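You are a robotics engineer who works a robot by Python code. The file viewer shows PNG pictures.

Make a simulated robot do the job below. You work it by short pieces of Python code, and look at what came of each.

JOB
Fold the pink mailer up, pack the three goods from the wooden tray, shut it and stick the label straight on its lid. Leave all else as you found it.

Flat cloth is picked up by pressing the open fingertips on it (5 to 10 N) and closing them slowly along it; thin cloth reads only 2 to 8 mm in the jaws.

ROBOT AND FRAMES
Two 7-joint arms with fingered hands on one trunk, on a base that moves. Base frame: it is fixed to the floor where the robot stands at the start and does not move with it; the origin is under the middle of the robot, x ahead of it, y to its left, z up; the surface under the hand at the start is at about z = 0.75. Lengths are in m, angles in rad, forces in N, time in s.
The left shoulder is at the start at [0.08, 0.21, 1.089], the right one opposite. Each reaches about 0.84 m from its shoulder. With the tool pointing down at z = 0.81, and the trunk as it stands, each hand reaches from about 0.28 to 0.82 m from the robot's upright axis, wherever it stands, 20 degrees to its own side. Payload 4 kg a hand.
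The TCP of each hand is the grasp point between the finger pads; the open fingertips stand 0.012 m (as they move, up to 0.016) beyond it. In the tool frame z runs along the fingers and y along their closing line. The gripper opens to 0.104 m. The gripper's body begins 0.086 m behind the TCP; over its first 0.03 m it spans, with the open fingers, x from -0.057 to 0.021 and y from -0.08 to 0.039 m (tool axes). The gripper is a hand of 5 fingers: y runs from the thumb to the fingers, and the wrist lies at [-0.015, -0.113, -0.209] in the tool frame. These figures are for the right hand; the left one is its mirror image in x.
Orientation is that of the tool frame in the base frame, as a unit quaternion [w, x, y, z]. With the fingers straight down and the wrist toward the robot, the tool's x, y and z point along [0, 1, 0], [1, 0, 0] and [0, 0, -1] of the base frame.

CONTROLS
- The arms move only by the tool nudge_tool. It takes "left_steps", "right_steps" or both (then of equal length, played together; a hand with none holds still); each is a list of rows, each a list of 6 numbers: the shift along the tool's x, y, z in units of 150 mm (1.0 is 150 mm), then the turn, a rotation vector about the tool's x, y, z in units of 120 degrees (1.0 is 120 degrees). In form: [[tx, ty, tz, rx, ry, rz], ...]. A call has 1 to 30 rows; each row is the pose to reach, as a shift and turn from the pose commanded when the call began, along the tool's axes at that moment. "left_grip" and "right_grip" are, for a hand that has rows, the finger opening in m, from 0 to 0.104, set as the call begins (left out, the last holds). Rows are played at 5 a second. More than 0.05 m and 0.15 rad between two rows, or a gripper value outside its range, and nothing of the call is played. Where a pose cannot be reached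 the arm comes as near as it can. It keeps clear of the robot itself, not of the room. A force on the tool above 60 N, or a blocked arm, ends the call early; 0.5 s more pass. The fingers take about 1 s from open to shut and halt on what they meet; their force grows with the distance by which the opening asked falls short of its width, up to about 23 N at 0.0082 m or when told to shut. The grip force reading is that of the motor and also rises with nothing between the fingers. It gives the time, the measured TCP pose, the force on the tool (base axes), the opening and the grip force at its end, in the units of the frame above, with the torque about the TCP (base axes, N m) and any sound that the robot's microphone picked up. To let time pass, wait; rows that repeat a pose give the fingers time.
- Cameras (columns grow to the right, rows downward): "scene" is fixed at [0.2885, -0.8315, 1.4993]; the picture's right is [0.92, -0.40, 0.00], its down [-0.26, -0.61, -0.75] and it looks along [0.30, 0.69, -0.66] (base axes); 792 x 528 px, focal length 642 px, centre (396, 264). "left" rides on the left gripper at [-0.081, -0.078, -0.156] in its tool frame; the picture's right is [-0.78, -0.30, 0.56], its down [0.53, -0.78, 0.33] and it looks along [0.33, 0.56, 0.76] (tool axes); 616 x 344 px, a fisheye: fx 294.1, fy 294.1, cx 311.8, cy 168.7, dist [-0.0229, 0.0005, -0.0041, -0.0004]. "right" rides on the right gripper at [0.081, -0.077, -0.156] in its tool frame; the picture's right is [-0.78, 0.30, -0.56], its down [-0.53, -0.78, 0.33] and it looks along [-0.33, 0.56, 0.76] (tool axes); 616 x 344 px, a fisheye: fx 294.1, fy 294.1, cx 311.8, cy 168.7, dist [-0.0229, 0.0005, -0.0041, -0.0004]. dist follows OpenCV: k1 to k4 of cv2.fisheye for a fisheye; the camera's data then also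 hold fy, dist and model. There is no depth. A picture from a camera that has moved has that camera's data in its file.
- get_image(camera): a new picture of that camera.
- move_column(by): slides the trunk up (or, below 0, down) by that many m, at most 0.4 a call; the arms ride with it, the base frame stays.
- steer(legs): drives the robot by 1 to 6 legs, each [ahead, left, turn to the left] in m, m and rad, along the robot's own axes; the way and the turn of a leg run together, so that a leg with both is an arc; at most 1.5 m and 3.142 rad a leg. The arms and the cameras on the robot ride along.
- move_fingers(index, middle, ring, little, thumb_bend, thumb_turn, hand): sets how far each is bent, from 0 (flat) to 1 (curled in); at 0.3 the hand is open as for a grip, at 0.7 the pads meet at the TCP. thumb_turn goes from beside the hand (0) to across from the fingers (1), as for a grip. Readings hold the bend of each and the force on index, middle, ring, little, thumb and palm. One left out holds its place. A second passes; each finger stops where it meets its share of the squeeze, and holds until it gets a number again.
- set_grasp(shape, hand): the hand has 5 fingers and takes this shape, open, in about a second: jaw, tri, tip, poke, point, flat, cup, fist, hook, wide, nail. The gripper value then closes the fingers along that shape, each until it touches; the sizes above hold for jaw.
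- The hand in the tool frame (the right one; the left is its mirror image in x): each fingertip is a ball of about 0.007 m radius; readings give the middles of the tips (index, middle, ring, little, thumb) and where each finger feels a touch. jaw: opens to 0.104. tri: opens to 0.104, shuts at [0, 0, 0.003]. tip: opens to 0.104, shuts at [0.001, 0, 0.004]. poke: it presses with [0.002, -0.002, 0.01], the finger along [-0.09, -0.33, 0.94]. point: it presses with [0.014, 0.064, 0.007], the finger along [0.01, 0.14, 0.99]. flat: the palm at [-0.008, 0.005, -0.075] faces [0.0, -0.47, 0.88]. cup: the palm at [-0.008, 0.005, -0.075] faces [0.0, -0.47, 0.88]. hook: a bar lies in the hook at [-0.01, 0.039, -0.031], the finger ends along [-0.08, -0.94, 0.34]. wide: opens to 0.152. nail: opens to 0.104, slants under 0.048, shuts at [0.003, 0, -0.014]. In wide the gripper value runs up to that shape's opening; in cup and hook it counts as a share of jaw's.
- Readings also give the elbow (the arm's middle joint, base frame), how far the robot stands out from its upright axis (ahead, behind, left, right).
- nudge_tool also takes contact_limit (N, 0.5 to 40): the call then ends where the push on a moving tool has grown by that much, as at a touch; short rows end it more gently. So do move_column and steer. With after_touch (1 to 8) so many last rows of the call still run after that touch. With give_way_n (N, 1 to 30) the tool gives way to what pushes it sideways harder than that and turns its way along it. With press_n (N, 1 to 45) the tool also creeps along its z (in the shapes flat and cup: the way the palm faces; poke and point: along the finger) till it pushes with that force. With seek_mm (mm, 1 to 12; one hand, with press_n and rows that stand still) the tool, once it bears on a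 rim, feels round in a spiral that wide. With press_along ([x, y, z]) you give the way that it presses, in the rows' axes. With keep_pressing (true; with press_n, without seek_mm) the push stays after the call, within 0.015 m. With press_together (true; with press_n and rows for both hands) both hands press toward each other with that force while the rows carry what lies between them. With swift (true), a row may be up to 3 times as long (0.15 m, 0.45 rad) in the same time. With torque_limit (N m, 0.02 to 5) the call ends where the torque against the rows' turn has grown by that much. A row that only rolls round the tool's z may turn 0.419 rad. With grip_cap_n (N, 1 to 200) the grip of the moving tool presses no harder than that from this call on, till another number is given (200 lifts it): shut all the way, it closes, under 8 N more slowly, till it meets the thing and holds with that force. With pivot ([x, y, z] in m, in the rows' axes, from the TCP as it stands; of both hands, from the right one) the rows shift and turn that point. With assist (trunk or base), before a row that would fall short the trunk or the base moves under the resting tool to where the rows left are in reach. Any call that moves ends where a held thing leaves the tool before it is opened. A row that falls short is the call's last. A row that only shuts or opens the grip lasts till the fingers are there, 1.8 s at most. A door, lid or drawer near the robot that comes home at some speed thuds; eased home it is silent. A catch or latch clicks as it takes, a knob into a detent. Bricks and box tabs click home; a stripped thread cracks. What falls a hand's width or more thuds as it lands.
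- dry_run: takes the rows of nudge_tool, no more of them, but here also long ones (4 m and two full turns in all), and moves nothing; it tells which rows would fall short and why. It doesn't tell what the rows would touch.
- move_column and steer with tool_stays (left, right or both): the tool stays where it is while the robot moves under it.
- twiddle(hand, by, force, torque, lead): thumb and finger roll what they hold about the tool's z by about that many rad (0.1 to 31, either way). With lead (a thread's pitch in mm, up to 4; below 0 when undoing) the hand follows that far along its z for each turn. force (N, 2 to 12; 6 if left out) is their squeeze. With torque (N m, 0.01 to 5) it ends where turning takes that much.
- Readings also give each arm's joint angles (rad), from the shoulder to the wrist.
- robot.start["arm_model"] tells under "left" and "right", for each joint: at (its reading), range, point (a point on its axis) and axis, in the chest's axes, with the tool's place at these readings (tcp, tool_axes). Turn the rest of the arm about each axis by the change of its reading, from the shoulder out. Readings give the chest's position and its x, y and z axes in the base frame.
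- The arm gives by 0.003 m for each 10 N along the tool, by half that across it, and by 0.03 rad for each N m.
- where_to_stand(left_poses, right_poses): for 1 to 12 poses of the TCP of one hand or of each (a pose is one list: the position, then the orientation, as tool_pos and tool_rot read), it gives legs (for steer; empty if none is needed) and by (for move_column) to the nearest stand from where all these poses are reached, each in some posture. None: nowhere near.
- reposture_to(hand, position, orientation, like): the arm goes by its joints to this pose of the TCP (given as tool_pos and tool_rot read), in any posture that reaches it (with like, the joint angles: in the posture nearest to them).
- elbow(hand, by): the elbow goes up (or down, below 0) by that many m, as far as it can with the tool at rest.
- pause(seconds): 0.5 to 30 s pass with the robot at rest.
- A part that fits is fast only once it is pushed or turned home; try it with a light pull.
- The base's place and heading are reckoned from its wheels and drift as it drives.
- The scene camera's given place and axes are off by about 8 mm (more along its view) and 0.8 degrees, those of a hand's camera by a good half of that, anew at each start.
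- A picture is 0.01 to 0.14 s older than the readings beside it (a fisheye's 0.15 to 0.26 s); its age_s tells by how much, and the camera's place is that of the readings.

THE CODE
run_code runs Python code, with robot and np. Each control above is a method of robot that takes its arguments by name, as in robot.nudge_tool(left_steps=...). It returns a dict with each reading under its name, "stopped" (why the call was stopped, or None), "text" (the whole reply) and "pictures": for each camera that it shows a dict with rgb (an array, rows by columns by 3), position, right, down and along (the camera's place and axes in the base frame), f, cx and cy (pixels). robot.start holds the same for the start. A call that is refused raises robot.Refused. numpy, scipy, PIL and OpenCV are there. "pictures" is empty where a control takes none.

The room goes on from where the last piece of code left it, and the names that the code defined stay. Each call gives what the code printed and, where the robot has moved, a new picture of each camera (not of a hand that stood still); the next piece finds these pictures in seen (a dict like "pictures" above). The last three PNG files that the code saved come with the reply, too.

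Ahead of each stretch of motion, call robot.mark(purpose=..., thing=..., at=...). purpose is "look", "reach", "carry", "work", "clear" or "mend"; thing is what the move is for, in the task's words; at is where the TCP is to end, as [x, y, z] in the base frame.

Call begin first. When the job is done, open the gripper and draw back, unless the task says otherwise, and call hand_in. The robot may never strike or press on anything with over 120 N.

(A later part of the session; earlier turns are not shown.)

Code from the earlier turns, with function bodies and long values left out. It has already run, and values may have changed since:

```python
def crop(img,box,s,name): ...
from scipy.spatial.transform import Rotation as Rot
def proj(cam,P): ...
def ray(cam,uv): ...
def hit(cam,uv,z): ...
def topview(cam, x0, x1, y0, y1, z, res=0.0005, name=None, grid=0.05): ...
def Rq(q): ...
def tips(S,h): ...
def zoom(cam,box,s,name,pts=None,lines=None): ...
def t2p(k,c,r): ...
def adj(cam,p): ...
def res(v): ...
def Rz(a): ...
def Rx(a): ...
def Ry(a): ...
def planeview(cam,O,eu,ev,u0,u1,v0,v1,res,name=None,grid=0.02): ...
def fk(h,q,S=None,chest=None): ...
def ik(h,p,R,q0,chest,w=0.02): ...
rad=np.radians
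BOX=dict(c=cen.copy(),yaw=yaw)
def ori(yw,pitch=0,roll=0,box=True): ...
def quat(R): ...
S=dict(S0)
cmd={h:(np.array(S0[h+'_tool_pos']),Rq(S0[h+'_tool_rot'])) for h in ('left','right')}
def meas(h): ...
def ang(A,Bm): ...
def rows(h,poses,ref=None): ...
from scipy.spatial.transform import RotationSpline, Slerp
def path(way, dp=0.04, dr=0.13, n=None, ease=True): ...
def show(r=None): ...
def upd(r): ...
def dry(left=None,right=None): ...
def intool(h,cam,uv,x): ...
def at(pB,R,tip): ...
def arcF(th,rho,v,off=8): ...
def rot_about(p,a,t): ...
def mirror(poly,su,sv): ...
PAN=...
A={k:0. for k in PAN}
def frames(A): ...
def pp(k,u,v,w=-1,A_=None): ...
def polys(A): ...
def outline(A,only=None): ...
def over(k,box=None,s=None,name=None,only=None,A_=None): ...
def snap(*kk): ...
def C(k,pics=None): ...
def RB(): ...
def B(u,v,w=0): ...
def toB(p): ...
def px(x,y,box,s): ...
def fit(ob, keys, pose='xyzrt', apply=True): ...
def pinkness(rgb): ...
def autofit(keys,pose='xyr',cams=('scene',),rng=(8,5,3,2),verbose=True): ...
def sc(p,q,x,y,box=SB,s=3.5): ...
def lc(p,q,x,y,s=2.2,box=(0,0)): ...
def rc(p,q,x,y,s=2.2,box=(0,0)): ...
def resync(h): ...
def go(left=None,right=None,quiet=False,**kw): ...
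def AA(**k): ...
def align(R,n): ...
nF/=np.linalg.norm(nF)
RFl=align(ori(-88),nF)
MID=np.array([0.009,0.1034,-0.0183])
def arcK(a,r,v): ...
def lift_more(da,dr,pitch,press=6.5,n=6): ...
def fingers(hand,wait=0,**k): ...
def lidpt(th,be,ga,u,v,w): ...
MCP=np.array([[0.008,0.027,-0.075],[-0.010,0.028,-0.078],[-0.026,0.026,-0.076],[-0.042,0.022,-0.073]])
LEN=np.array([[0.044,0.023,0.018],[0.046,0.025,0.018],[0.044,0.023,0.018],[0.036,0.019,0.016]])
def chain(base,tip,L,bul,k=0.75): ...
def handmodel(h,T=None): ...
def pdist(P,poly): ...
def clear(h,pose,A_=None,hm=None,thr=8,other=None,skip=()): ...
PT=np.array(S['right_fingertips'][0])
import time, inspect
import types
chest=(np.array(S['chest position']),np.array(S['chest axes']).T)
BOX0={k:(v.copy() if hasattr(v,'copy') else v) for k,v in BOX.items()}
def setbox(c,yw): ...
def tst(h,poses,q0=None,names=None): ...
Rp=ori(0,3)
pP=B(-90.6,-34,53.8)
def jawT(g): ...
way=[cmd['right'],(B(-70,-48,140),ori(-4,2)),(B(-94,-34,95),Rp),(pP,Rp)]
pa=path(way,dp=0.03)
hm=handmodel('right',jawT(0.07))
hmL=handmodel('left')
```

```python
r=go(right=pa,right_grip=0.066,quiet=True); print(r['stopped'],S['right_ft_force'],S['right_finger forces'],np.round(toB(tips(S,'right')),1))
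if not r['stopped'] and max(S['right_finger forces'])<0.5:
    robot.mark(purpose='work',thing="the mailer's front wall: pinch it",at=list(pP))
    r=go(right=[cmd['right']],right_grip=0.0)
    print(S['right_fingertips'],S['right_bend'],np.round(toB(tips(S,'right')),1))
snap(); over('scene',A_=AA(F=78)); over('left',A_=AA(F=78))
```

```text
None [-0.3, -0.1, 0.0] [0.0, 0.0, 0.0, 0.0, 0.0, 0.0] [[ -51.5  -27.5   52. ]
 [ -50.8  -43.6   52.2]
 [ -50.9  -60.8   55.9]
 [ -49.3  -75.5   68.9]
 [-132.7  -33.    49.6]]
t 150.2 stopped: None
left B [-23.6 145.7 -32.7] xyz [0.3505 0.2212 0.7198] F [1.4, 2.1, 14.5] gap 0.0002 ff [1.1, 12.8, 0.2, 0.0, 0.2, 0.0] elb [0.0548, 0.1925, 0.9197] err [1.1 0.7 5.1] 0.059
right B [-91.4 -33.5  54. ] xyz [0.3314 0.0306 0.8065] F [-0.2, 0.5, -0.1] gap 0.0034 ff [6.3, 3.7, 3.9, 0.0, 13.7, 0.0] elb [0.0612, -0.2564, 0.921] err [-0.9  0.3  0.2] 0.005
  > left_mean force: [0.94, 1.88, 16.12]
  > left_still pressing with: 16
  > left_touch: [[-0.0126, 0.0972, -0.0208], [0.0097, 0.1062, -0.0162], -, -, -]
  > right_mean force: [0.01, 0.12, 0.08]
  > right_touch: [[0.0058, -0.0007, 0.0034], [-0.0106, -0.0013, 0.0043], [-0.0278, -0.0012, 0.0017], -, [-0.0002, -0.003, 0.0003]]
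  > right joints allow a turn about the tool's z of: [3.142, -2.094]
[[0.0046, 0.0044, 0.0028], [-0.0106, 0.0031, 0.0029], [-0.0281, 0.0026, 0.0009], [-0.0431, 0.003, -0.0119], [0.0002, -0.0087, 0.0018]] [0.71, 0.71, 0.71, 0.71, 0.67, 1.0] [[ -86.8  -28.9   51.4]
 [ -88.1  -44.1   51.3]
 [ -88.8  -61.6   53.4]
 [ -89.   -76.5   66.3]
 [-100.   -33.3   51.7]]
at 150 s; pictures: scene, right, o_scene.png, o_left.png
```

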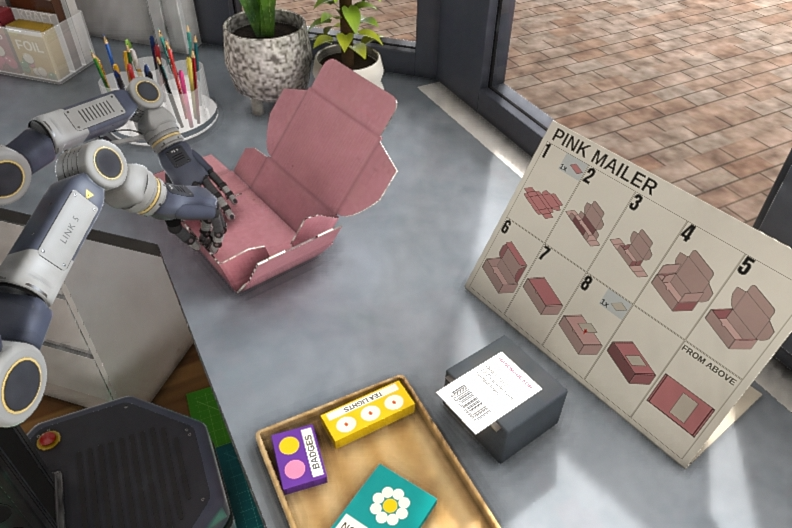

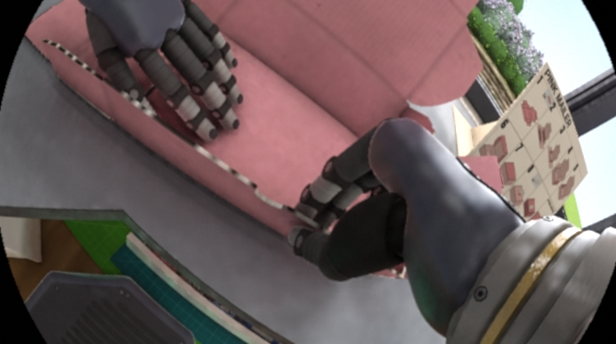

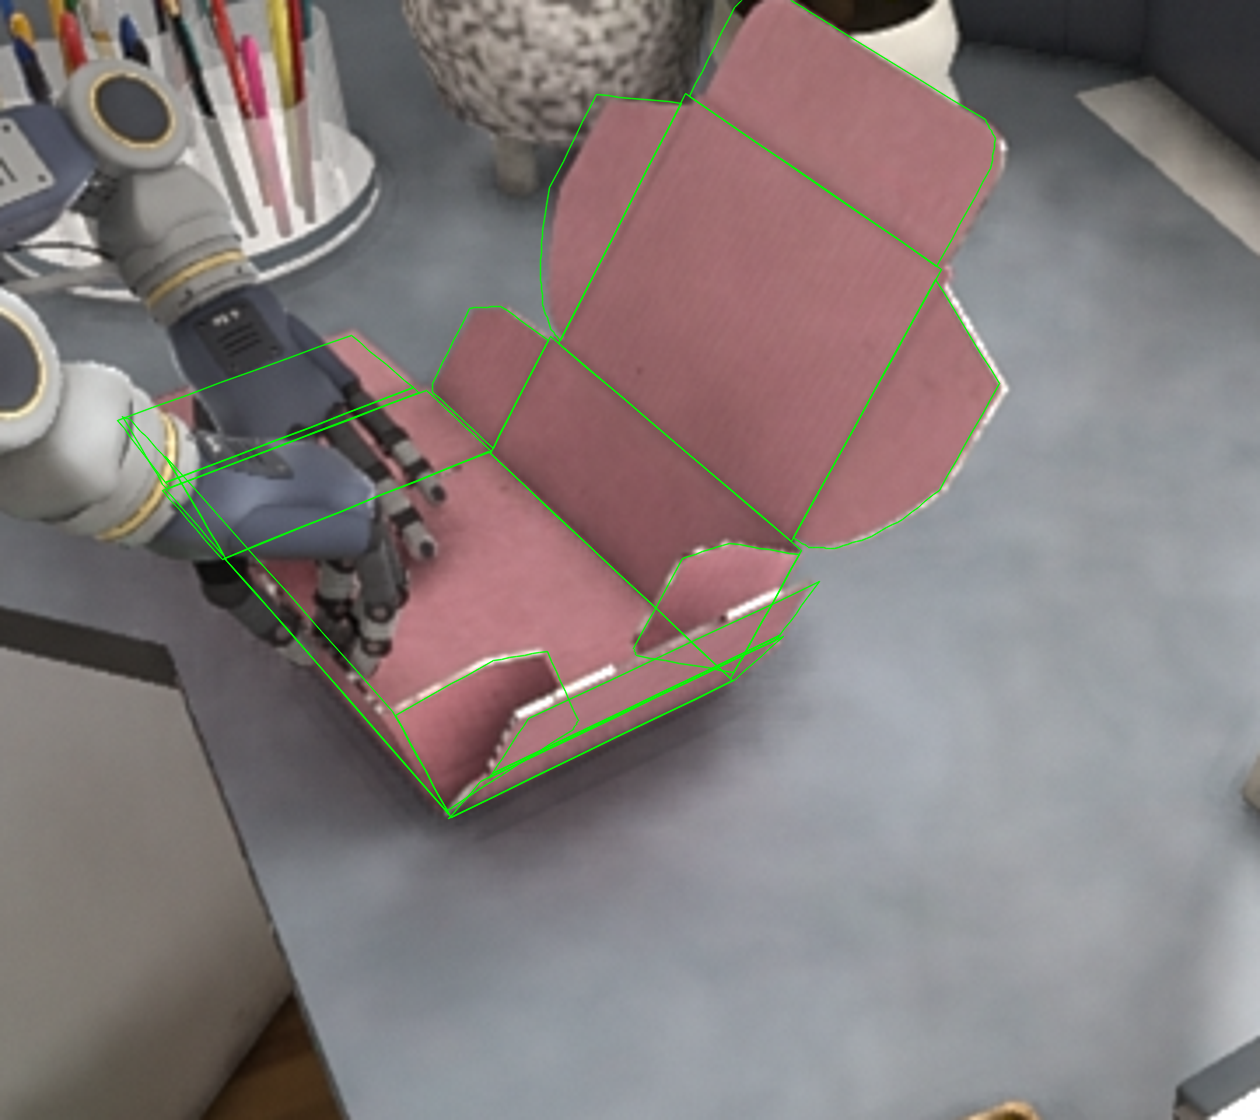

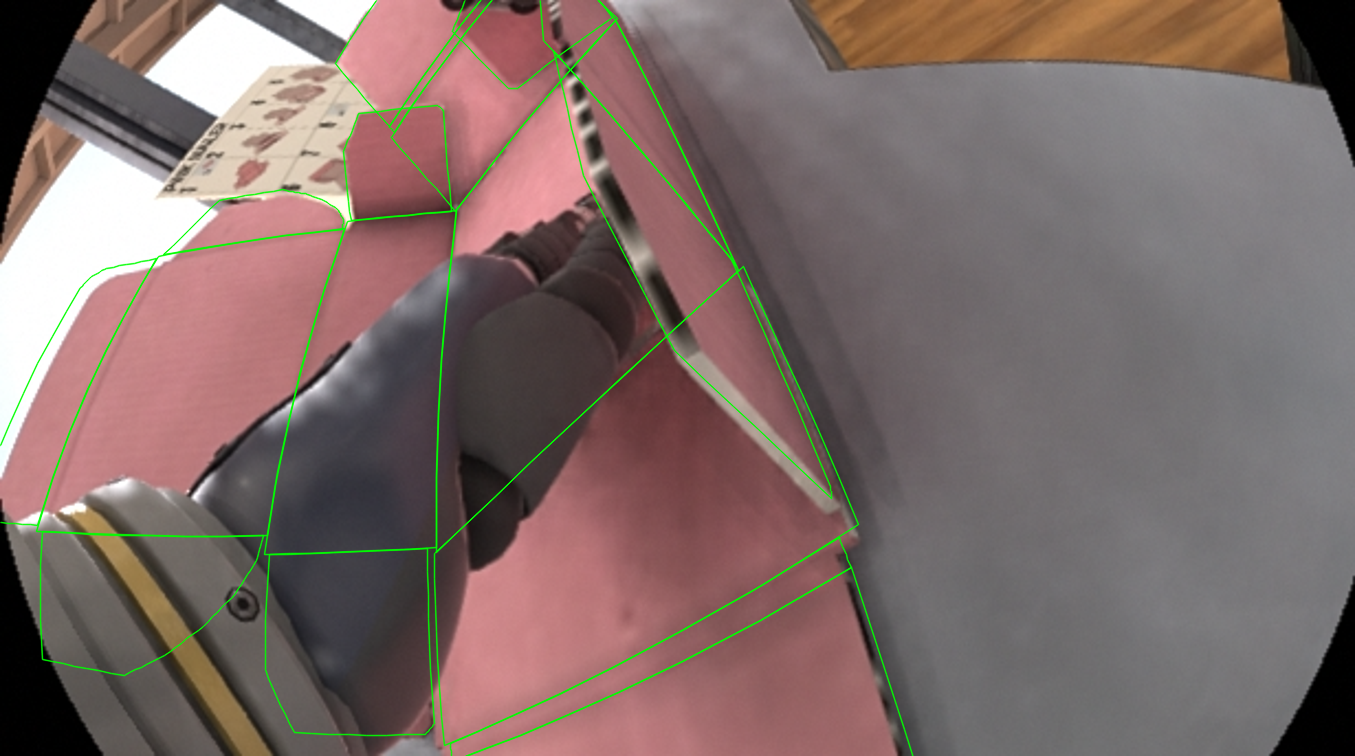

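```python
A['F']=77
Tpt=np.array([[0.0142,0.067,-0.002],[-0.009,-0.008,-0.055],[-0.0256,-0.0075,-0.055],[-0.036,-0.007,-0.0615],[-0.005,0.012,-0.021]])*[-1,1,1]
PTL=PT*np.array([-1,1,1])
def cl(h,pose,A_,hm,panels=None):
    # smallest clearance per (part,panel), as dict
    nm,X,rr=hm; W=pose[0]+X@pose[1].T; Xb=toB(W); M=frames(A_); out={}
    for k in (panels or PAN):
        d=pdist((np.c_[Xb,np.ones(len(Xb))]@np.linalg.inv(M[k]).T)[:,:3],PAN[k][3])-rr*1000-1
        for n_,x in zip(nm,d): out[(n_,k)]=min(out.get((n_,k),999),x)
    for n_,x in zip(nm,(W[:,2]-rr-0.75)*1000): out[(n_,'table')]=min(out.get((n_,'table'),999),x)
    return out
def earM(e): return 0.095*e/28 if e<28 else max(0.07,0.095-0.025*(e-28)/60)
def earK(e,d,h):
    N=earM(e)/(d/1000); K=52+np.degrees(N*np.cos(rad(e))*h/1000/0.19)
    A_=AA(F=88,eFL=87,K=K,eKL=e); return A_,pp('eKL',79+h,121+d,-9,A_)
def earF(e,d,h):
    A_=AA(F=88,eFL=e); return A_,pp('eFL',-79-h,121+d,-9,A_)
setbox((0.445,-0.035),0)
hmP=handmodel('left',Tpt)
pan=['base','F','K','lid','dL','eFL','eKL','oL']
for nm_,fn,d,h in (('F',earF,52,50),('K',earK,58,42)):
  for e in (0,30,60,90,120,145,165):
    A_,q=fn(e,d,h); best=[]
    for yw in range(-150,61,15):
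        row=[]
        for pt in (-45,-30,-15,0):
            c=cl('left',at(q,ori(yw,pt),PTL),A_,hmP,pan)
            m=min(v+(8 if k[0]=='idx2' else 0)+(3 if k[0]=='idx1' else 0) for k,v in c.items())
            row.append(m)
        best.append('%d:%s'%(yw,''.join('#' if m>=4 else ('+' if m>=0 else '.') for m in row)))
    print(nm_,e,np.round(q),round(A_['K']),' '.join(best))
BOX.update(BOX0)
```

```text
F 0 [-89. 173.  49.] 52 -150:##+. -135:##+. -120:#++. -105:+++. -90:.+++ -75:..++ -60:..++ -45:..++ -30:..+# -15:..+# 0:..+# 15:..+# 30:..+# 45:..+# 60:.++#
F 30 [-62. 170.  50.] 52 -150:#++. -135:+++. -120:.+++ -105:..++ -90:..++ -75:..++ -60:..+# -45:..+# -30:..+# -15:..+# 0:..+# 15:..+# 30:.++# 45:+++# 60:++++
F 60 [-40. 154.  50.] 52 -150:++++ -135:..++ -120:..++ -105:..++ -90:..+# -75:..+# -60:..+# -45:..+# -30:..+# -15:..+# 0:.++# 15:+++# 30:++++ 45:##++ 60:##..
F 90 [-29. 129.  51.] 52 -150:..++ -135:..+# -120:..+# -105:..+# -90:..+# -75:..+# -60:..+# -45:..+# -30:.++# -15:+++# 0:++++ 15:###+ 30:##.. 45:##+. 60:##+.
F 120 [-32. 102.  51.] 52 -150:..+# -135:..+# -120:..+# -105:..+# -90:..+# -75:..+# -60:.++# -45:+++# -30:#### -15:###+ 0:##.. 15:##.. 30:##.. 45:##.. 60:##+.
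F 145 [-44.  83.  50.] 52 -150:..+# -135:..+# -120:..+# -105:..+# -90:.++# -75:+++# -60:++## -45:###+ -30:##+. -15:##.. 0:###+ 15:###. 30:###. 45:##+. 60:##..
F 165 [-60.  73.  50.] 52 -150:..+# -135:..+# -120:..+# -105:.++# -90:++## -75:#### -60:###+ -45:##.. -30:##+. -15:###. 0:###. 15:###. 30:##+. 45:##+. 60:##+.
K 0 [111. 179.  27.] 52 -150:.... -135:.... -120:.... -105:.... -90:.... -75:.... -60:.... -45:.... -30:.... -15:.... 0:...+ 15:...+ 30:...+ 45:...+ 60:....
K 30 [ 73. 175.  46.] 70 -150:.... -135:.... -120:...+ -105:...+ -90:...+ -75:.... -60:.... -45:.... -30:+... -15:#+.. 0:#+.. 15:#+.. 30:#+.. 45:#+.. 60:#+..
K 60 [ 59. 157.  58.] 61 -150:.... -135:.... -120:...+ -105:...+ -90:...+ -75:...+ -60:...+ -45:...+ -30:.... -15:+... 0:#+.. 15:#+.. 30:#+.. 45:#+.. 60:#+..
K 90 [ 59. 129.  68.] 52 -150:..+. -135:..+# -120:..+# -105:..+# -90:..+# -75:..+# -60:..+# -45:..+# -30:.++# -15:+++# 0:++++ 15:###+ 30:###+ 45:###. 60:##+.
K 120 [71. 99. 67.] 44 -150:###+ -135:+### -120:+### -105:.+## -90:.+## -75:.+## -60:.+## -45:.### -30:+### -15:+### 0:#### 15:#### 30:#### 45:#### 60:####
K 145 [86. 78. 56.] 39 -150:###. -135:###. -120:#### -105:#### -90:#### -75:#### -60:#### -45:#### -30:#### -15:#### 0:#### 15:#### 30:#### 45:#### 60:####
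K 165 [99. 67. 43.] 37 -150:##.. -135:###. -120:###. -105:###+ -90:#### -75:#### -60:#### -45:#### -30:#### -15:#### 0:#### 15:#### 30:#### 45:#### 60:####
at 150 s; pictures: none, as the robot has not moved
```

```python
from scipy.optimize import minimize
def pdist2(P,poly):
    poly=np.array(poly,float); a=poly; b=np.roll(poly,-1,0); d=b-a
    rel=P[:,None,:2]-a
    t=np.clip((rel*d).sum(-1)/(d*d).sum(-1),0,1); e=np.linalg.norm(rel-t[...,None]*d,axis=-1).min(1)
    cr=d[:,0]*rel[...,1]-d[:,1]*rel[...,0]; ins=(cr>=0).all(1)|(cr<=0).all(1)
    return np.hypot(np.where(ins,0,e),P[:,2]+1)
def clm(pose,A_,hm,panels):
    nm,X,rr=hm; W=pose[0]+X@pose[1].T; Xb=toB(W); M=frames(A_); D=[]
    for k in panels:
        Mi=M[k]; D.append(pdist2((Xb-Mi[:3,3])@Mi[:3,:3],PAN[k][3])-rr*1000-1)
    D.append((W[:,2]-rr-0.75)*1000)
    return np.array(D)
def need(hm,m=6):
    return np.array([-1.5 if n_=='idx2' else (1.5 if n_=='idx1' else m) for n_ in hm[0]])
setbox((0.445,-0.035),0)
def opt_ear(fn,es,x0,hm,tip,pan,yw0=-60):
    nd=need(hm); out=[]; x=np.array(x0,float)
    for e in es:
        xp=x.copy()
        def cost(x):
            d,h,yw,pt,ro=x
            A_,q=fn(e,d,h); D=clm(at(q,ori(yw,pt,ro),tip),A_,hm,pan)
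            ND=np.tile(nd,(len(pan)+1,1)).astype(float)
            for i,k in enumerate(pan+['t']):
                if k not in ('eKL','eFL'): ND[i]=np.maximum(ND[i],4)
            pen=(np.maximum(0,ND-D).max(1)**2).sum()
            lim=max(0,d-61)**2+max(0,40-d)**2+max(0,h-52)**2+max(0,25-h)**2
            return pen+lim+0.002*((x[2:]-xp[2:])**2).sum()+0.003*((x[:2]-xp[:2])**2).sum()+0.0003*(yw-yw0)**2+0.001*ro**2+0.002*(d-58)**2
        best=min((minimize(cost,xp+dx,method='Powell',options=dict(xtol=0.5,ftol=1e-2,maxfev=500)) for dx in (np.zeros(5),np.array([0,0,-25,15,0]))),key=lambda s:s.fun)
        x=best.x; A_,q=fn(e,x[0],x[1]); out.append((e,x.copy()))
        print(e,np.round(x),'cost %.1f'%best.fun,np.round(q),'K',round(A_['K']),clear('left',at(q,ori(*x[2:]),tip),A_,hm,thr=5))
    return out
t0=time.time()
oK=opt_ear(earK,(0,15,30,60,90,120,145,165),(60,40,-80,25,0),hmP,PTL,['K','lid','dL','eKL'])
print(time.time()-t0)
BOX.update(BOX0)
```

```text
0 [ 61.  52. -91.  24. -22.] cost 2.6 [117. 182.  35.] K 52 idx2/eKL:-1 idx1/eKL:1
15 [ 60.  52. -87.  24. -14.] cost 0.6 [ 94. 181.  49.] K 65 idx2/eKL:0 idx1/eKL:3
30 [ 59.  52. -84.  24. -10.] cost 0.3 [ 72. 176.  55.] K 74 idx2/eKL:0
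60 [ 59.  52. -81.  24.  -6.] cost 0.2 [ 61. 157.  67.] K 63 idx2/eKL:0
90 [ 58.  52. -78.  24.  -4.] cost 0.1 [ 65. 129.  76.] K 52 idx2/eKL:0
120 [ 58.  52. -76.  24.  -3.] cost 0.1 [80. 99. 74.] K 43 idx2/eKL:0
145 [ 58.  52. -74.  24.  -2.] cost 0.1 [97. 78. 62.] K 37 idx2/eKL:0
165 [ 58.  52. -72.  24.  -1.] cost 0.1 [110.  67.  47.] K 34 idx2/eKL:0
8.302107810974121
at 150 s; pictures: none, as the robot has not moved
```

```python
def dense(ps,step=0.003):
    out=[]
    for a,b in zip(ps[:-1],ps[1:]):
        n=max(1,int(np.ceil(max(np.linalg.norm(a[0]-b[0])/step,ang(a[1],b[1])/0.03)))); sl=Slerp([0,1],Rot.from_matrix([a[1],b[1]]))
        out+=[(a[0]+(b[0]-a[0])*t,sl(t).as_matrix(),t==1) for t in np.linspace(0,1,n+1)[1:]]
    return out
_eg=np.linspace(-60,200,521); _eE=np.cumsum([earM(e) if e>=0 else -earM(-e) for e in _eg])*rad(0.5)
def simq(h,ps,hm,A0,keys,energy,pan,watch=None,tip=None):
    A_=dict(A0); x=np.array([A_[k] for k in keys],float)
    for p,R,last in dense(ps):
        def f(x):
            A_.update(zip(keys,x)); D=clm((p,R),A_,hm,pan)[:-1]
            return energy(A_)*1000+2.0*(np.maximum(0,-D.min(1))**2).sum()
        x=minimize(f,x,method='L-BFGS-B',bounds=[(v-7,v+7) for v in x],options=dict(eps=0.02,maxiter=30)).x; A_.update(zip(keys,x))
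        if last:
            s=''
            if watch:
                Mi=frames(A_)[watch]; s=np.round((toB(p+R@tip)-Mi[:3,3])@Mi[:3,:3])
            print(np.round(toB(p+R@tip)),{k:round(A_[k]) for k in keys},s,clear(h,(p,R),A_,hm,thr=5))
    return A_
EK=lambda A_:0.5*0.19*rad(A_['K']-52)**2+np.interp(A_['eKL'],_eg,_eE)
setbox((0.445,-0.035),0)
Re=ori(-75,3)
wK=[(135,215,42),(132,181,38),(112,181,44),(92,180,52),(74,176,56),(62,160,63),(60,142,68),(62,125,70),(72,102,69),(88,82,60),(106,70,47)]
ps=[at(q,Re,PTL) for q in wK]
t0=time.time(); simq('left',ps,hmP,AA(F=88,eFL=87),['K','eKL'],EK,['K','dL','eKL'],'eKL',PTL); print(time.time()-t0)
tst('left',ps[::3])
BOX.update(BOX0)
```

```text
[132. 181.  38.] {'K': 52, 'eKL': 0} [142. 181. -19.] 
[112. 181.  44.] {'K': 60, 'eKL': 7} [134. 180. -15.] idx2/eKL:0 idx1/eKL:1
[ 92. 180.  52.] {'K': 70, 'eKL': 16} [133. 179. -12.] idx2/eKL:0 idx1/eKL:1
[ 74. 176.  56.] {'K': 77, 'eKL': 26} [134. 178. -10.] idx2/eKL:0 idx1/eKL:2
[ 62. 160.  63.] {'K': 70, 'eKL': 53} [133. 175.  -9.] idx2/eKL:0 idx1/eKL:1
[ 60. 142.  68.] {'K': 52, 'eKL': 25} [122. 165.  42.] 
[ 62. 125.  70.] {'K': 52, 'eKL': 0} [124. 125.  56.] 
[ 72. 102.  69.] {'K': 52, 'eKL': 0} [130. 102.  47.] 
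[88. 82. 60.] {'K': 52, 'eKL': 0} [133.  82.  29.] 
[106.  70.  47.] {'K': 48, 'eKL': 0} [133.  70.  11.] lit0/dL:0 lit1/dL:3 ring0/dL:3 idx2/K:4 ring1/dL:5
15.314526796340942
left 0 [0.576 0.248 0.789] err 0.0000 0.000 [ 0.33  0.83  0.    0.65  0.7  -1.54 -1.68] elb [0.27 0.28 1.  ] wr [0.56 0.37 0.99]
left 1 [0.533 0.213 0.799] err 0.0000 0.000 [ 0.29  0.62 -0.    1.01  0.7  -1.63 -1.55] elb [0.23 0.25 0.96] wr [0.52 0.34 1.  ]
left 2 [0.501 0.175 0.815] err 0.0000 0.000 [ 0.23  0.49 -0.02  1.26  0.71 -1.67 -1.42] elb [0.2  0.24 0.95] wr [0.48 0.3  1.02]
left 3 [0.529 0.115 0.807] err 0.0000 0.000 [ 0.1   0.55 -0.05  1.14  0.71 -1.53 -1.33] elb [0.22 0.22 0.95] wr [0.51 0.24 1.01]
at 150 s; pictures: none, as the robot has not moved
```

```python
setbox((0.445,-0.035),0)
for e in (15,30,45,60,75,90,120,145,165):
    A_,q=earK(e,46,48); print(e,np.round(q),round(A_['K']))
Re=ori(-75,0)
wK=[(135,215,42),(133,170,38),(112,168,43),(90,167,49),(73,164,53),(68,153,56),(69,141,61),(72,129,65),(82,105,64),(93,88,55),(103,78,45)]
ps=[at(q,Re,PTL) for q in wK]
simq('left',ps,hmP,AA(F=88,eFL=87),['K','eKL'],EK,['K','dL','eKL'],'eKL',PTL)
EF=lambda A_:np.interp(A_['eFL'],_eg,_eE)
wF=[(-98,170,110),(-98,170,54),(-89,168,54),(-66,165,54),(-47,150,54),(-36,129,54),(-37,106,54),(-47,90,54),(-60,80,54)]
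for R_ in (ori(-75,0),ori(-75,-15)):
    ps=[at(q,R_,PTL) for q in wF]
    simq('left',ps,hmP,AA(F=88),['eFL'],EF,['eFL'],'eFL',PTL)
BOX.update(BOX0)
```

```text
15 [ 94. 168.  45.] 67
30 [ 74. 165.  49.] 78
45 [ 69. 159.  53.] 72
60 [ 67. 151.  58.] 65
75 [ 68. 141.  62.] 58
90 [ 72. 129.  65.] 52
120 [ 86. 105.  64.] 41
145 [100.  88.  53.] 34
165 [110.  79.  40.] 31
[133. 170.  38.] {'K': 52, 'eKL': 0} [143. 170. -20.] idx1/eKL:3 idx2/eKL:3
[112. 168.  43.] {'K': 63, 'eKL': 8} [133. 166. -17.] idx1/eKL:0 idx2/eKL:2
[ 90. 167.  49.] {'K': 75, 'eKL': 17} [130. 166. -12.] idx1/eKL:0 idx2/eKL:1
[ 73. 164.  53.] {'K': 85, 'eKL': 24} [132. 165.  -9.] idx1/eKL:0 idx2/eKL:0
[ 68. 153.  56.] {'K': 94, 'eKL': 25} [137. 153.  -8.] idx2/eKL:-1 idx1/eKL:3 idx0/dL:4
[ 69. 141.  61.] {'K': 101, 'eKL': 14} [142. 140.  -8.] idx2/eKL:-1 idx1/dL:0 idx0/dL:0 palm/dL:1 idx2/dL:5
[ 72. 129.  65.] {'K': 102, 'eKL': 5} [145. 128.  -8.] idx2/eKL:-1 idx2/dL:2 idx1/dL:2 idx2/K:2 palm/dL:3 idx0/dL:5
[ 82. 105.  64.] {'K': 99, 'eKL': 0} [143. 105. -14.] palm/dL:0
[93. 88. 55.] {'K': 95, 'eKL': 0} [133.  88. -20.] th0/dL:0 palm/dL:0
[103.  78.  45.] {'K': 93, 'eKL': 0} [124.  78. -27.] palm/dL:0 th0/dL:2 wrist/dL:2
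[-98. 170.  54.] {'eFL': 0} [-135.  170.  -18.] 
[-89. 168.  54.] {'eFL': 1} [-134.  168.  -10.] idx2/eFL:0 idx1/eFL:0
[-66. 165.  54.] {'eFL': 28} [-134.  167.   -8.] idx2/eFL:-1 idx1/eFL:0
[-47. 150.  54.] {'eFL': 59} [-133.  165.   -9.] idx2/eFL:0 idx1/eFL:2
[-36. 129.  54.] {'eFL': 89} [-132.  166.   -9.] idx2/eFL:0 idx1/eFL:3
[-37. 106.  54.] {'eFL': 118} [-133.  167.   -9.] idx2/eFL:0 idx1/eFL:3
[-47.  90.  54.] {'eFL': 142} [-133.  166.   -9.] idx2/eFL:0 idx1/eFL:2
[-60.  80.  54.] {'eFL': 162} [-133.  166.   -9.] idx2/eFL:0 idx1/eFL:1
[-98. 170.  54.] {'eFL': 0} [-135.  170.  -18.] 
[-89. 168.  54.] {'eFL': 2} [-134.  168.  -11.] idx1/eFL:0 idx2/eFL:0
[-66. 165.  54.] {'eFL': 31} [-134.  166.  -11.] idx1/eFL:-1 idx2/eFL:0
[-47. 150.  54.] {'eFL': 62} [-133.  165.  -11.] idx1/eFL:0 idx2/eFL:0
[-36. 129.  54.] {'eFL': 91} [-132.  166.  -10.] idx1/eFL:0 idx2/eFL:0
[-37. 106.  54.] {'eFL': 119} [-133.  167.   -9.] idx2/eFL:0 idx1/eFL:0
[-47.  90.  54.] {'eFL': 142} [-133.  166.   -9.] idx2/eFL:0 idx1/eFL:0
[-60.  80.  54.] {'eFL': 162} [-133.  166.   -9.] idx2/eFL:0 idx1/eFL:1
at 150 s; pictures: none, as the robot has not moved
```

```python
setbox((0.445,-0.035),0)
EK=lambda A_:0.5*0.19*rad(A_['K']-52)**2+np.interp(A_['eKL'],_eg,_eE)+5*rad(max(0,A_['K']-92.7))**2
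Re=ori(-75,-8)
wK=[(135,215,44),(135,177,38),(112,177,41),(90,176,45),(72,172,48),(63,160,51),(65,144,55),(70,129,59),(83,105,60),(96,88,53),(107,77,44)]
ps=[at(q,Re,PTL) for q in wK]
simq('left',ps,hmP,AA(F=88,eFL=87),['K','eKL'],EK,['K','dL','eKL'],'eKL',PTL)
BOX.update(BOX0)
```

```text
[135. 177.  38.] {'K': 52, 'eKL': 0} [144. 177. -21.] 
[112. 177.  41.] {'K': 61, 'eKL': 7} [132. 175. -17.] idx1/eKL:0 idx2/eKL:2
[ 90. 176.  45.] {'K': 72, 'eKL': 17} [126. 175. -14.] idx1/eKL:0 idx2/eKL:1
[ 72. 172.  48.] {'K': 81, 'eKL': 26} [126. 173. -10.] idx1/eKL:0 idx2/eKL:0
[ 63. 160.  51.] {'K': 85, 'eKL': 38} [129. 164.  -9.] idx1/eKL:-1 idx2/eKL:0
[ 65. 144.  55.] {'K': 79, 'eKL': 53} [131. 154.  -5.] idx1/eKL:-5 idx2/eKL:-5 palm/dL:-2
[ 70. 129.  59.] {'K': 52, 'eKL': 89} [121. 165.  -9.] idx2/eKL:0 idx1/eKL:0
[ 83. 105.  60.] {'K': 42, 'eKL': 120} [123. 166.  -9.] idx2/eKL:0
[96. 88. 53.] {'K': 35, 'eKL': 143} [124. 168.  -9.] idx2/eKL:0
[107.  77.  44.] {'K': 32, 'eKL': 161} [127. 170.  -9.] idx2/eKL:0
at 150 s; pictures: none, as the robot has not moved
```

```python
resync('left')
l0=cmd['left']; r0=cmd['right']
Rl1=ori(-88,2)
setbox((0.445,-0.035),0)
Re=ori(-75,-8)
lH=at((-100,172,140),Re,PTL)
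rT=(B(-84.5,-34,56.5),ori(0,-10))
BOX.update(BOX0)
lw=[l0,(l0[0]+np.array([0.002,0,0.05]),l0[1]),(l0[0]+np.array([0,0,0.115]),Rl1),lH]
pl=path(lw,dp=0.022)
n=len(pl); print(n)
k0=next(i for i,q in enumerate(pl) if q[0][2]>l0[0][2]+0.085)
pr=[r0]*k0+path([r0,(0.5*(r0[0]+rT[0])+np.array([0,0,0.0012]),Slerp([0,1],Rot.from_matrix([r0[1],rT[1]]))(0.5).as_matrix()),rT],n=9)
pl=path(lw[:3],n=k0+1,ease=False)[:-1]+path([lw[1],lw[2],lH],n=12)[3:] if False else pl
while len(pl)<len(pr): pl.append(pl[-1])
print(k0,len(pl),len(pr))
hmL=handmodel('left'); hmR=handmodel('right')
for a,b in zip(pl,pr): print(np.round(a[0],3),np.round(b[0],3),clear('left',a,hm=hmL,other=(hmR,b)))
dry(left=pl,right=pr)
```

```text
10
4 13 13
[0.351 0.221 0.724] [0.332 0.03  0.806] mid2/base:-2 idx2/base:0 ring2/base:4 th2/F:4 mid1/base:7
[0.352 0.221 0.743] [0.332 0.03  0.806] 
[0.353 0.221 0.765] [0.332 0.03  0.806] 
[0.352 0.221 0.787] [0.332 0.03  0.806] 
[0.352 0.221 0.809] [0.334 0.025 0.807] 
[0.351 0.221 0.831] [0.337 0.014 0.807] 
[0.349 0.219 0.852] [0.341 0.001 0.808] 
[0.346 0.214 0.874] [ 0.345 -0.013  0.809] 
[0.343 0.208 0.891] [ 0.348 -0.026  0.809] 
[0.341 0.205 0.9  ] [ 0.352 -0.039  0.809] 
[0.341 0.205 0.9  ] [ 0.356 -0.052  0.809] 
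[0.341 0.205 0.9  ] [ 0.359 -0.064  0.809] 
[0.341 0.205 0.9  ] [ 0.36  -0.069  0.809] 
every row is in reach
left fingertips at the last pose, as now bent (base frame): [[0.355, 0.105, 0.908], [0.378, 0.102, 0.901], [0.397, 0.116, 0.905], [0.414, 0.142, 0.92], [0.318, 0.134, 0.934]]
right fingertips at the last pose, as now bent (base frame): [[0.363, -0.064, 0.807], [0.364, -0.081, 0.806], [0.364, -0.097, 0.808], [0.366, -0.112, 0.821], [0.352, -0.069, 0.809]]
at 150 s; pictures: scene
```

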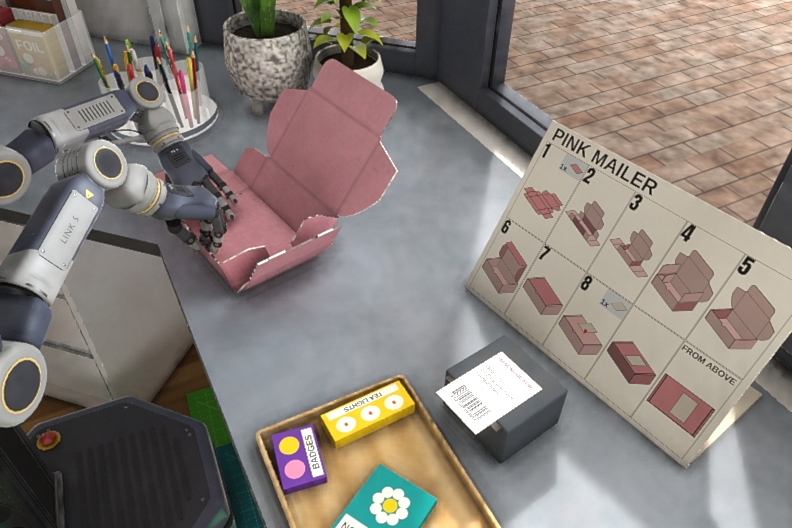

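```python
robot.mark(purpose='carry',thing="the mailer blank: slide it clear of the pencil holder",at=list(rT[0]))
r=go(left=pl,right=pr)
setbox((0.445,-0.035),0); A['F']=84
snap(); SB2=(150,90,450,350)
over('scene',box=SB2,s=4); over('left'); over('right')
```

```text
t 153.5 stopped: None
left B [-34.9 132.4 144.3] xyz [0.343  0.2054 0.8968] F [0.7, 0.6, -0.2] gap 0.0002 ff [0.1, 0.0, 0.1, 0.0, 0.0, 0.0] elb [0.1061, 0.2936, 0.933] err [0. 0. 0.] 0.0
right B [ -87.1 -137.8   57.9] xyz [ 0.3625 -0.0691  0.8104] F [-0.7, 0.2, 1.1] gap 0.0 ff [10.6, 4.7, 3.1, 0.1, 18.4, 0.0] elb [0.0517, -0.2406, 0.9206] err [ 2.  -0.1  1.4] 0.011
  > right_touch: [[0.0077, -0.0012, 0.0046], [-0.0099, -0.0037, 0.0034], [-0.0267, -0.0061, 0.0005], -, [0.0022, -0.0047, 0.0006]]
  > left joints allow a turn about the tool's z of: [3.142, -1.571]
  > right joints allow a turn about the tool's z of: [3.142, -1.745]
at 154 s; pictures: scene, right, left, o_scene.png, o_left.png, o_right.png
```

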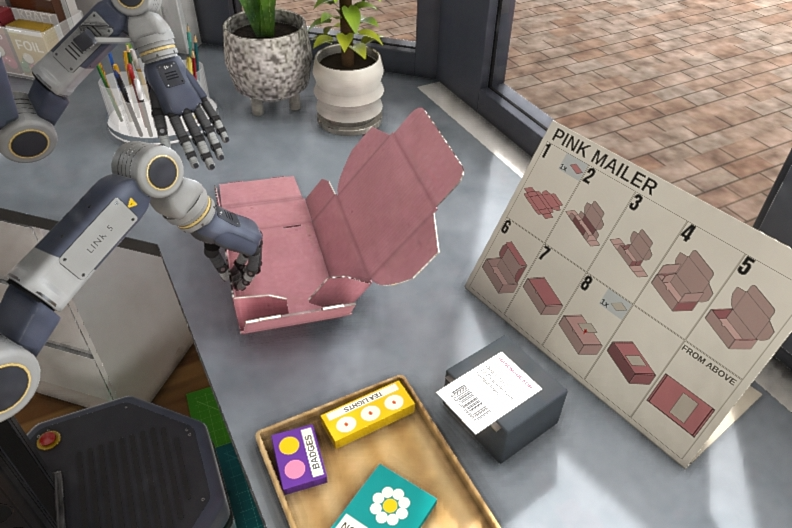

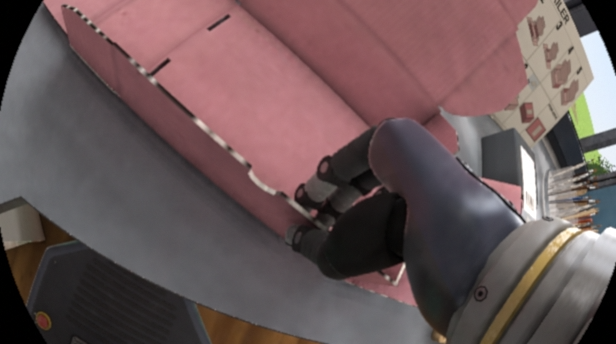

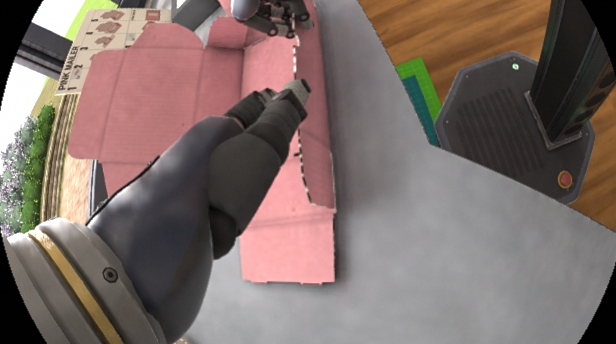

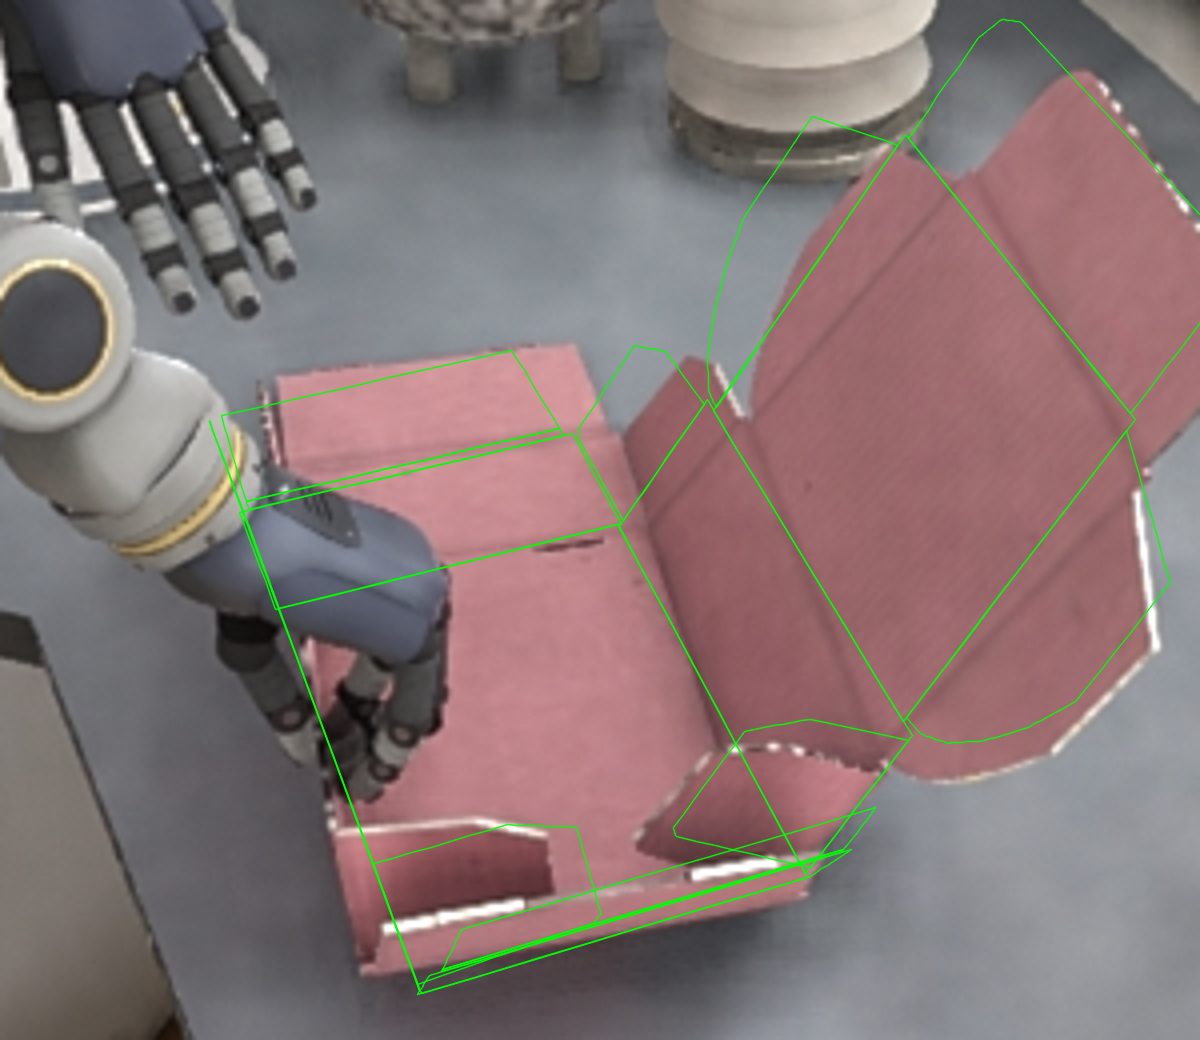

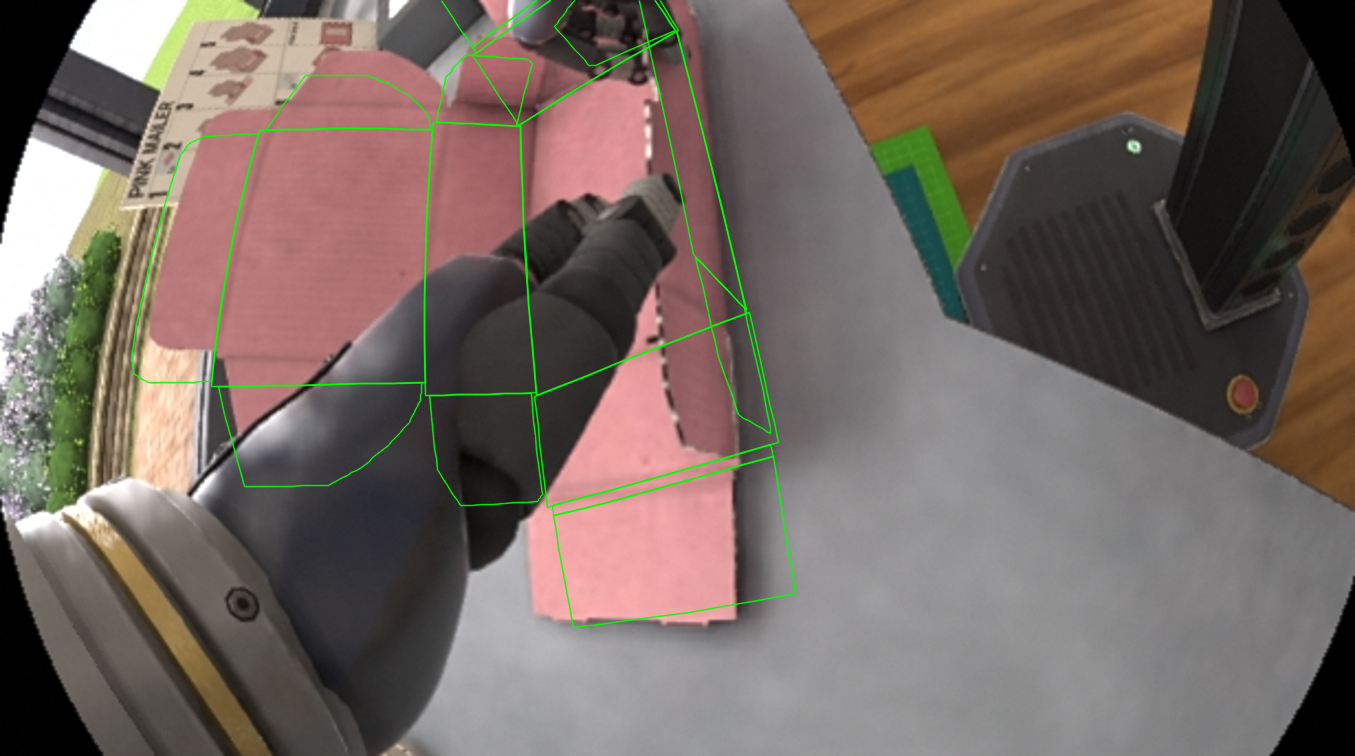

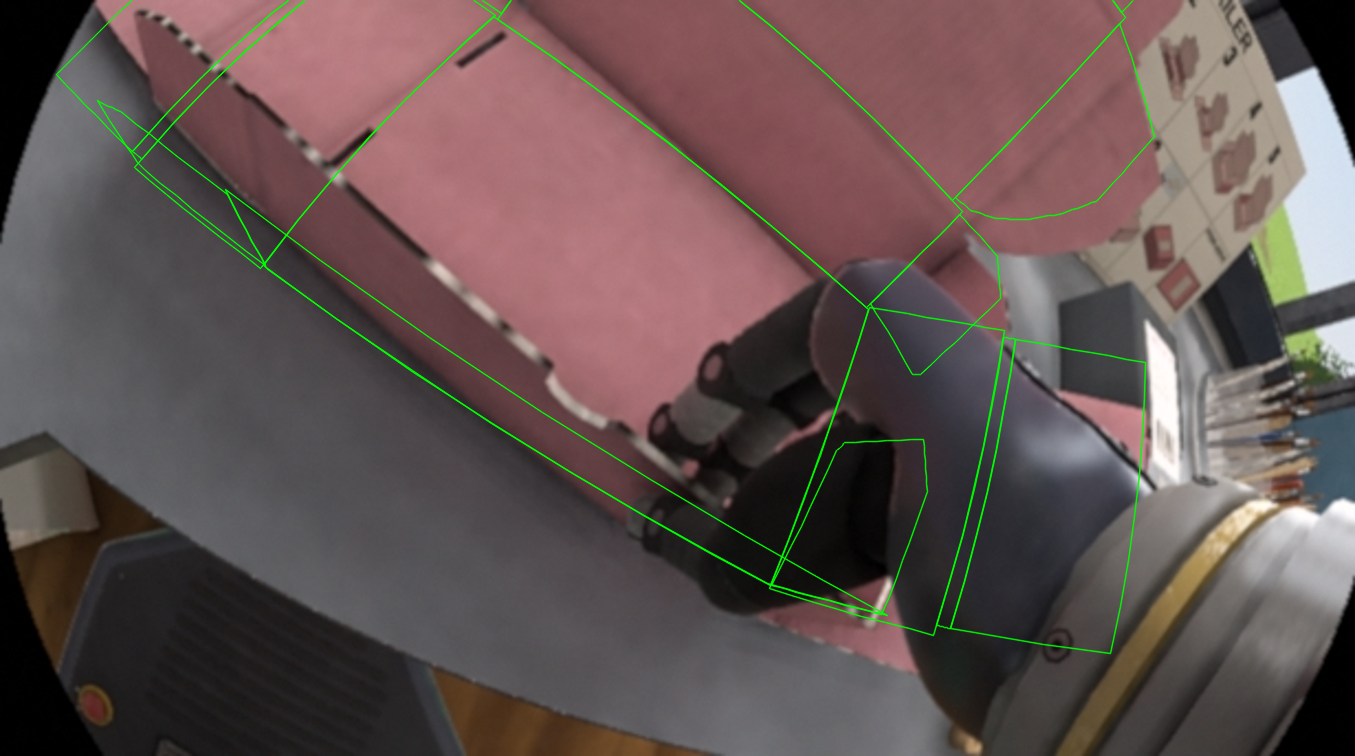

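```python
s2=lambda p,q,x,y: sc(p,q,x,y,SB2,4)
ob=[s2('iL',(-73,278),276,378),s2('iL',(73,278),576,344),s2('base',(79,123),651,530),s2('lid',(154.5,112),750,420),s2('dL',(279,179),893,146),s2('dR',(279,-179),1157,648),
    s2('eFR',(-152,-121),338,832),s2('eFR',(-149,-171),480,821),s2('eFR',(-136,-195),548,834),
    lc('iL',(73,278),534,613),lc('iL',(-73,278),736,619),lc('eFL',(-136,195),683,446),
    rc('base',(57,117),503,36),rc('base',(27,117),460,66),rc('base',(-27,117),372,133),rc('eFL',(-136,195),138,12),rc('F',(-155,14),549,365)]
fit(ob,['F','K','eFR'],pose='xyzrt')
over('scene',box=(170,90,470,350),s=4); over('left'); over('right')
```

```text
c [ 0.4438 -0.0343  0.7571] yaw -6.6 tilt [0.2 3.2] {'F': np.float64(85.4), 'K': np.float64(51.6), 'eFR': np.float64(83.0)} res [0.9 0.5 1.1 1.4 1.3 1.1 0.2 0.6 0.3 1.7 1.2 2.4 0.8 0.8 1.3 0.9 0.4]
at 154 s; pictures: o_scene.png, o_left.png, o_right.png
```

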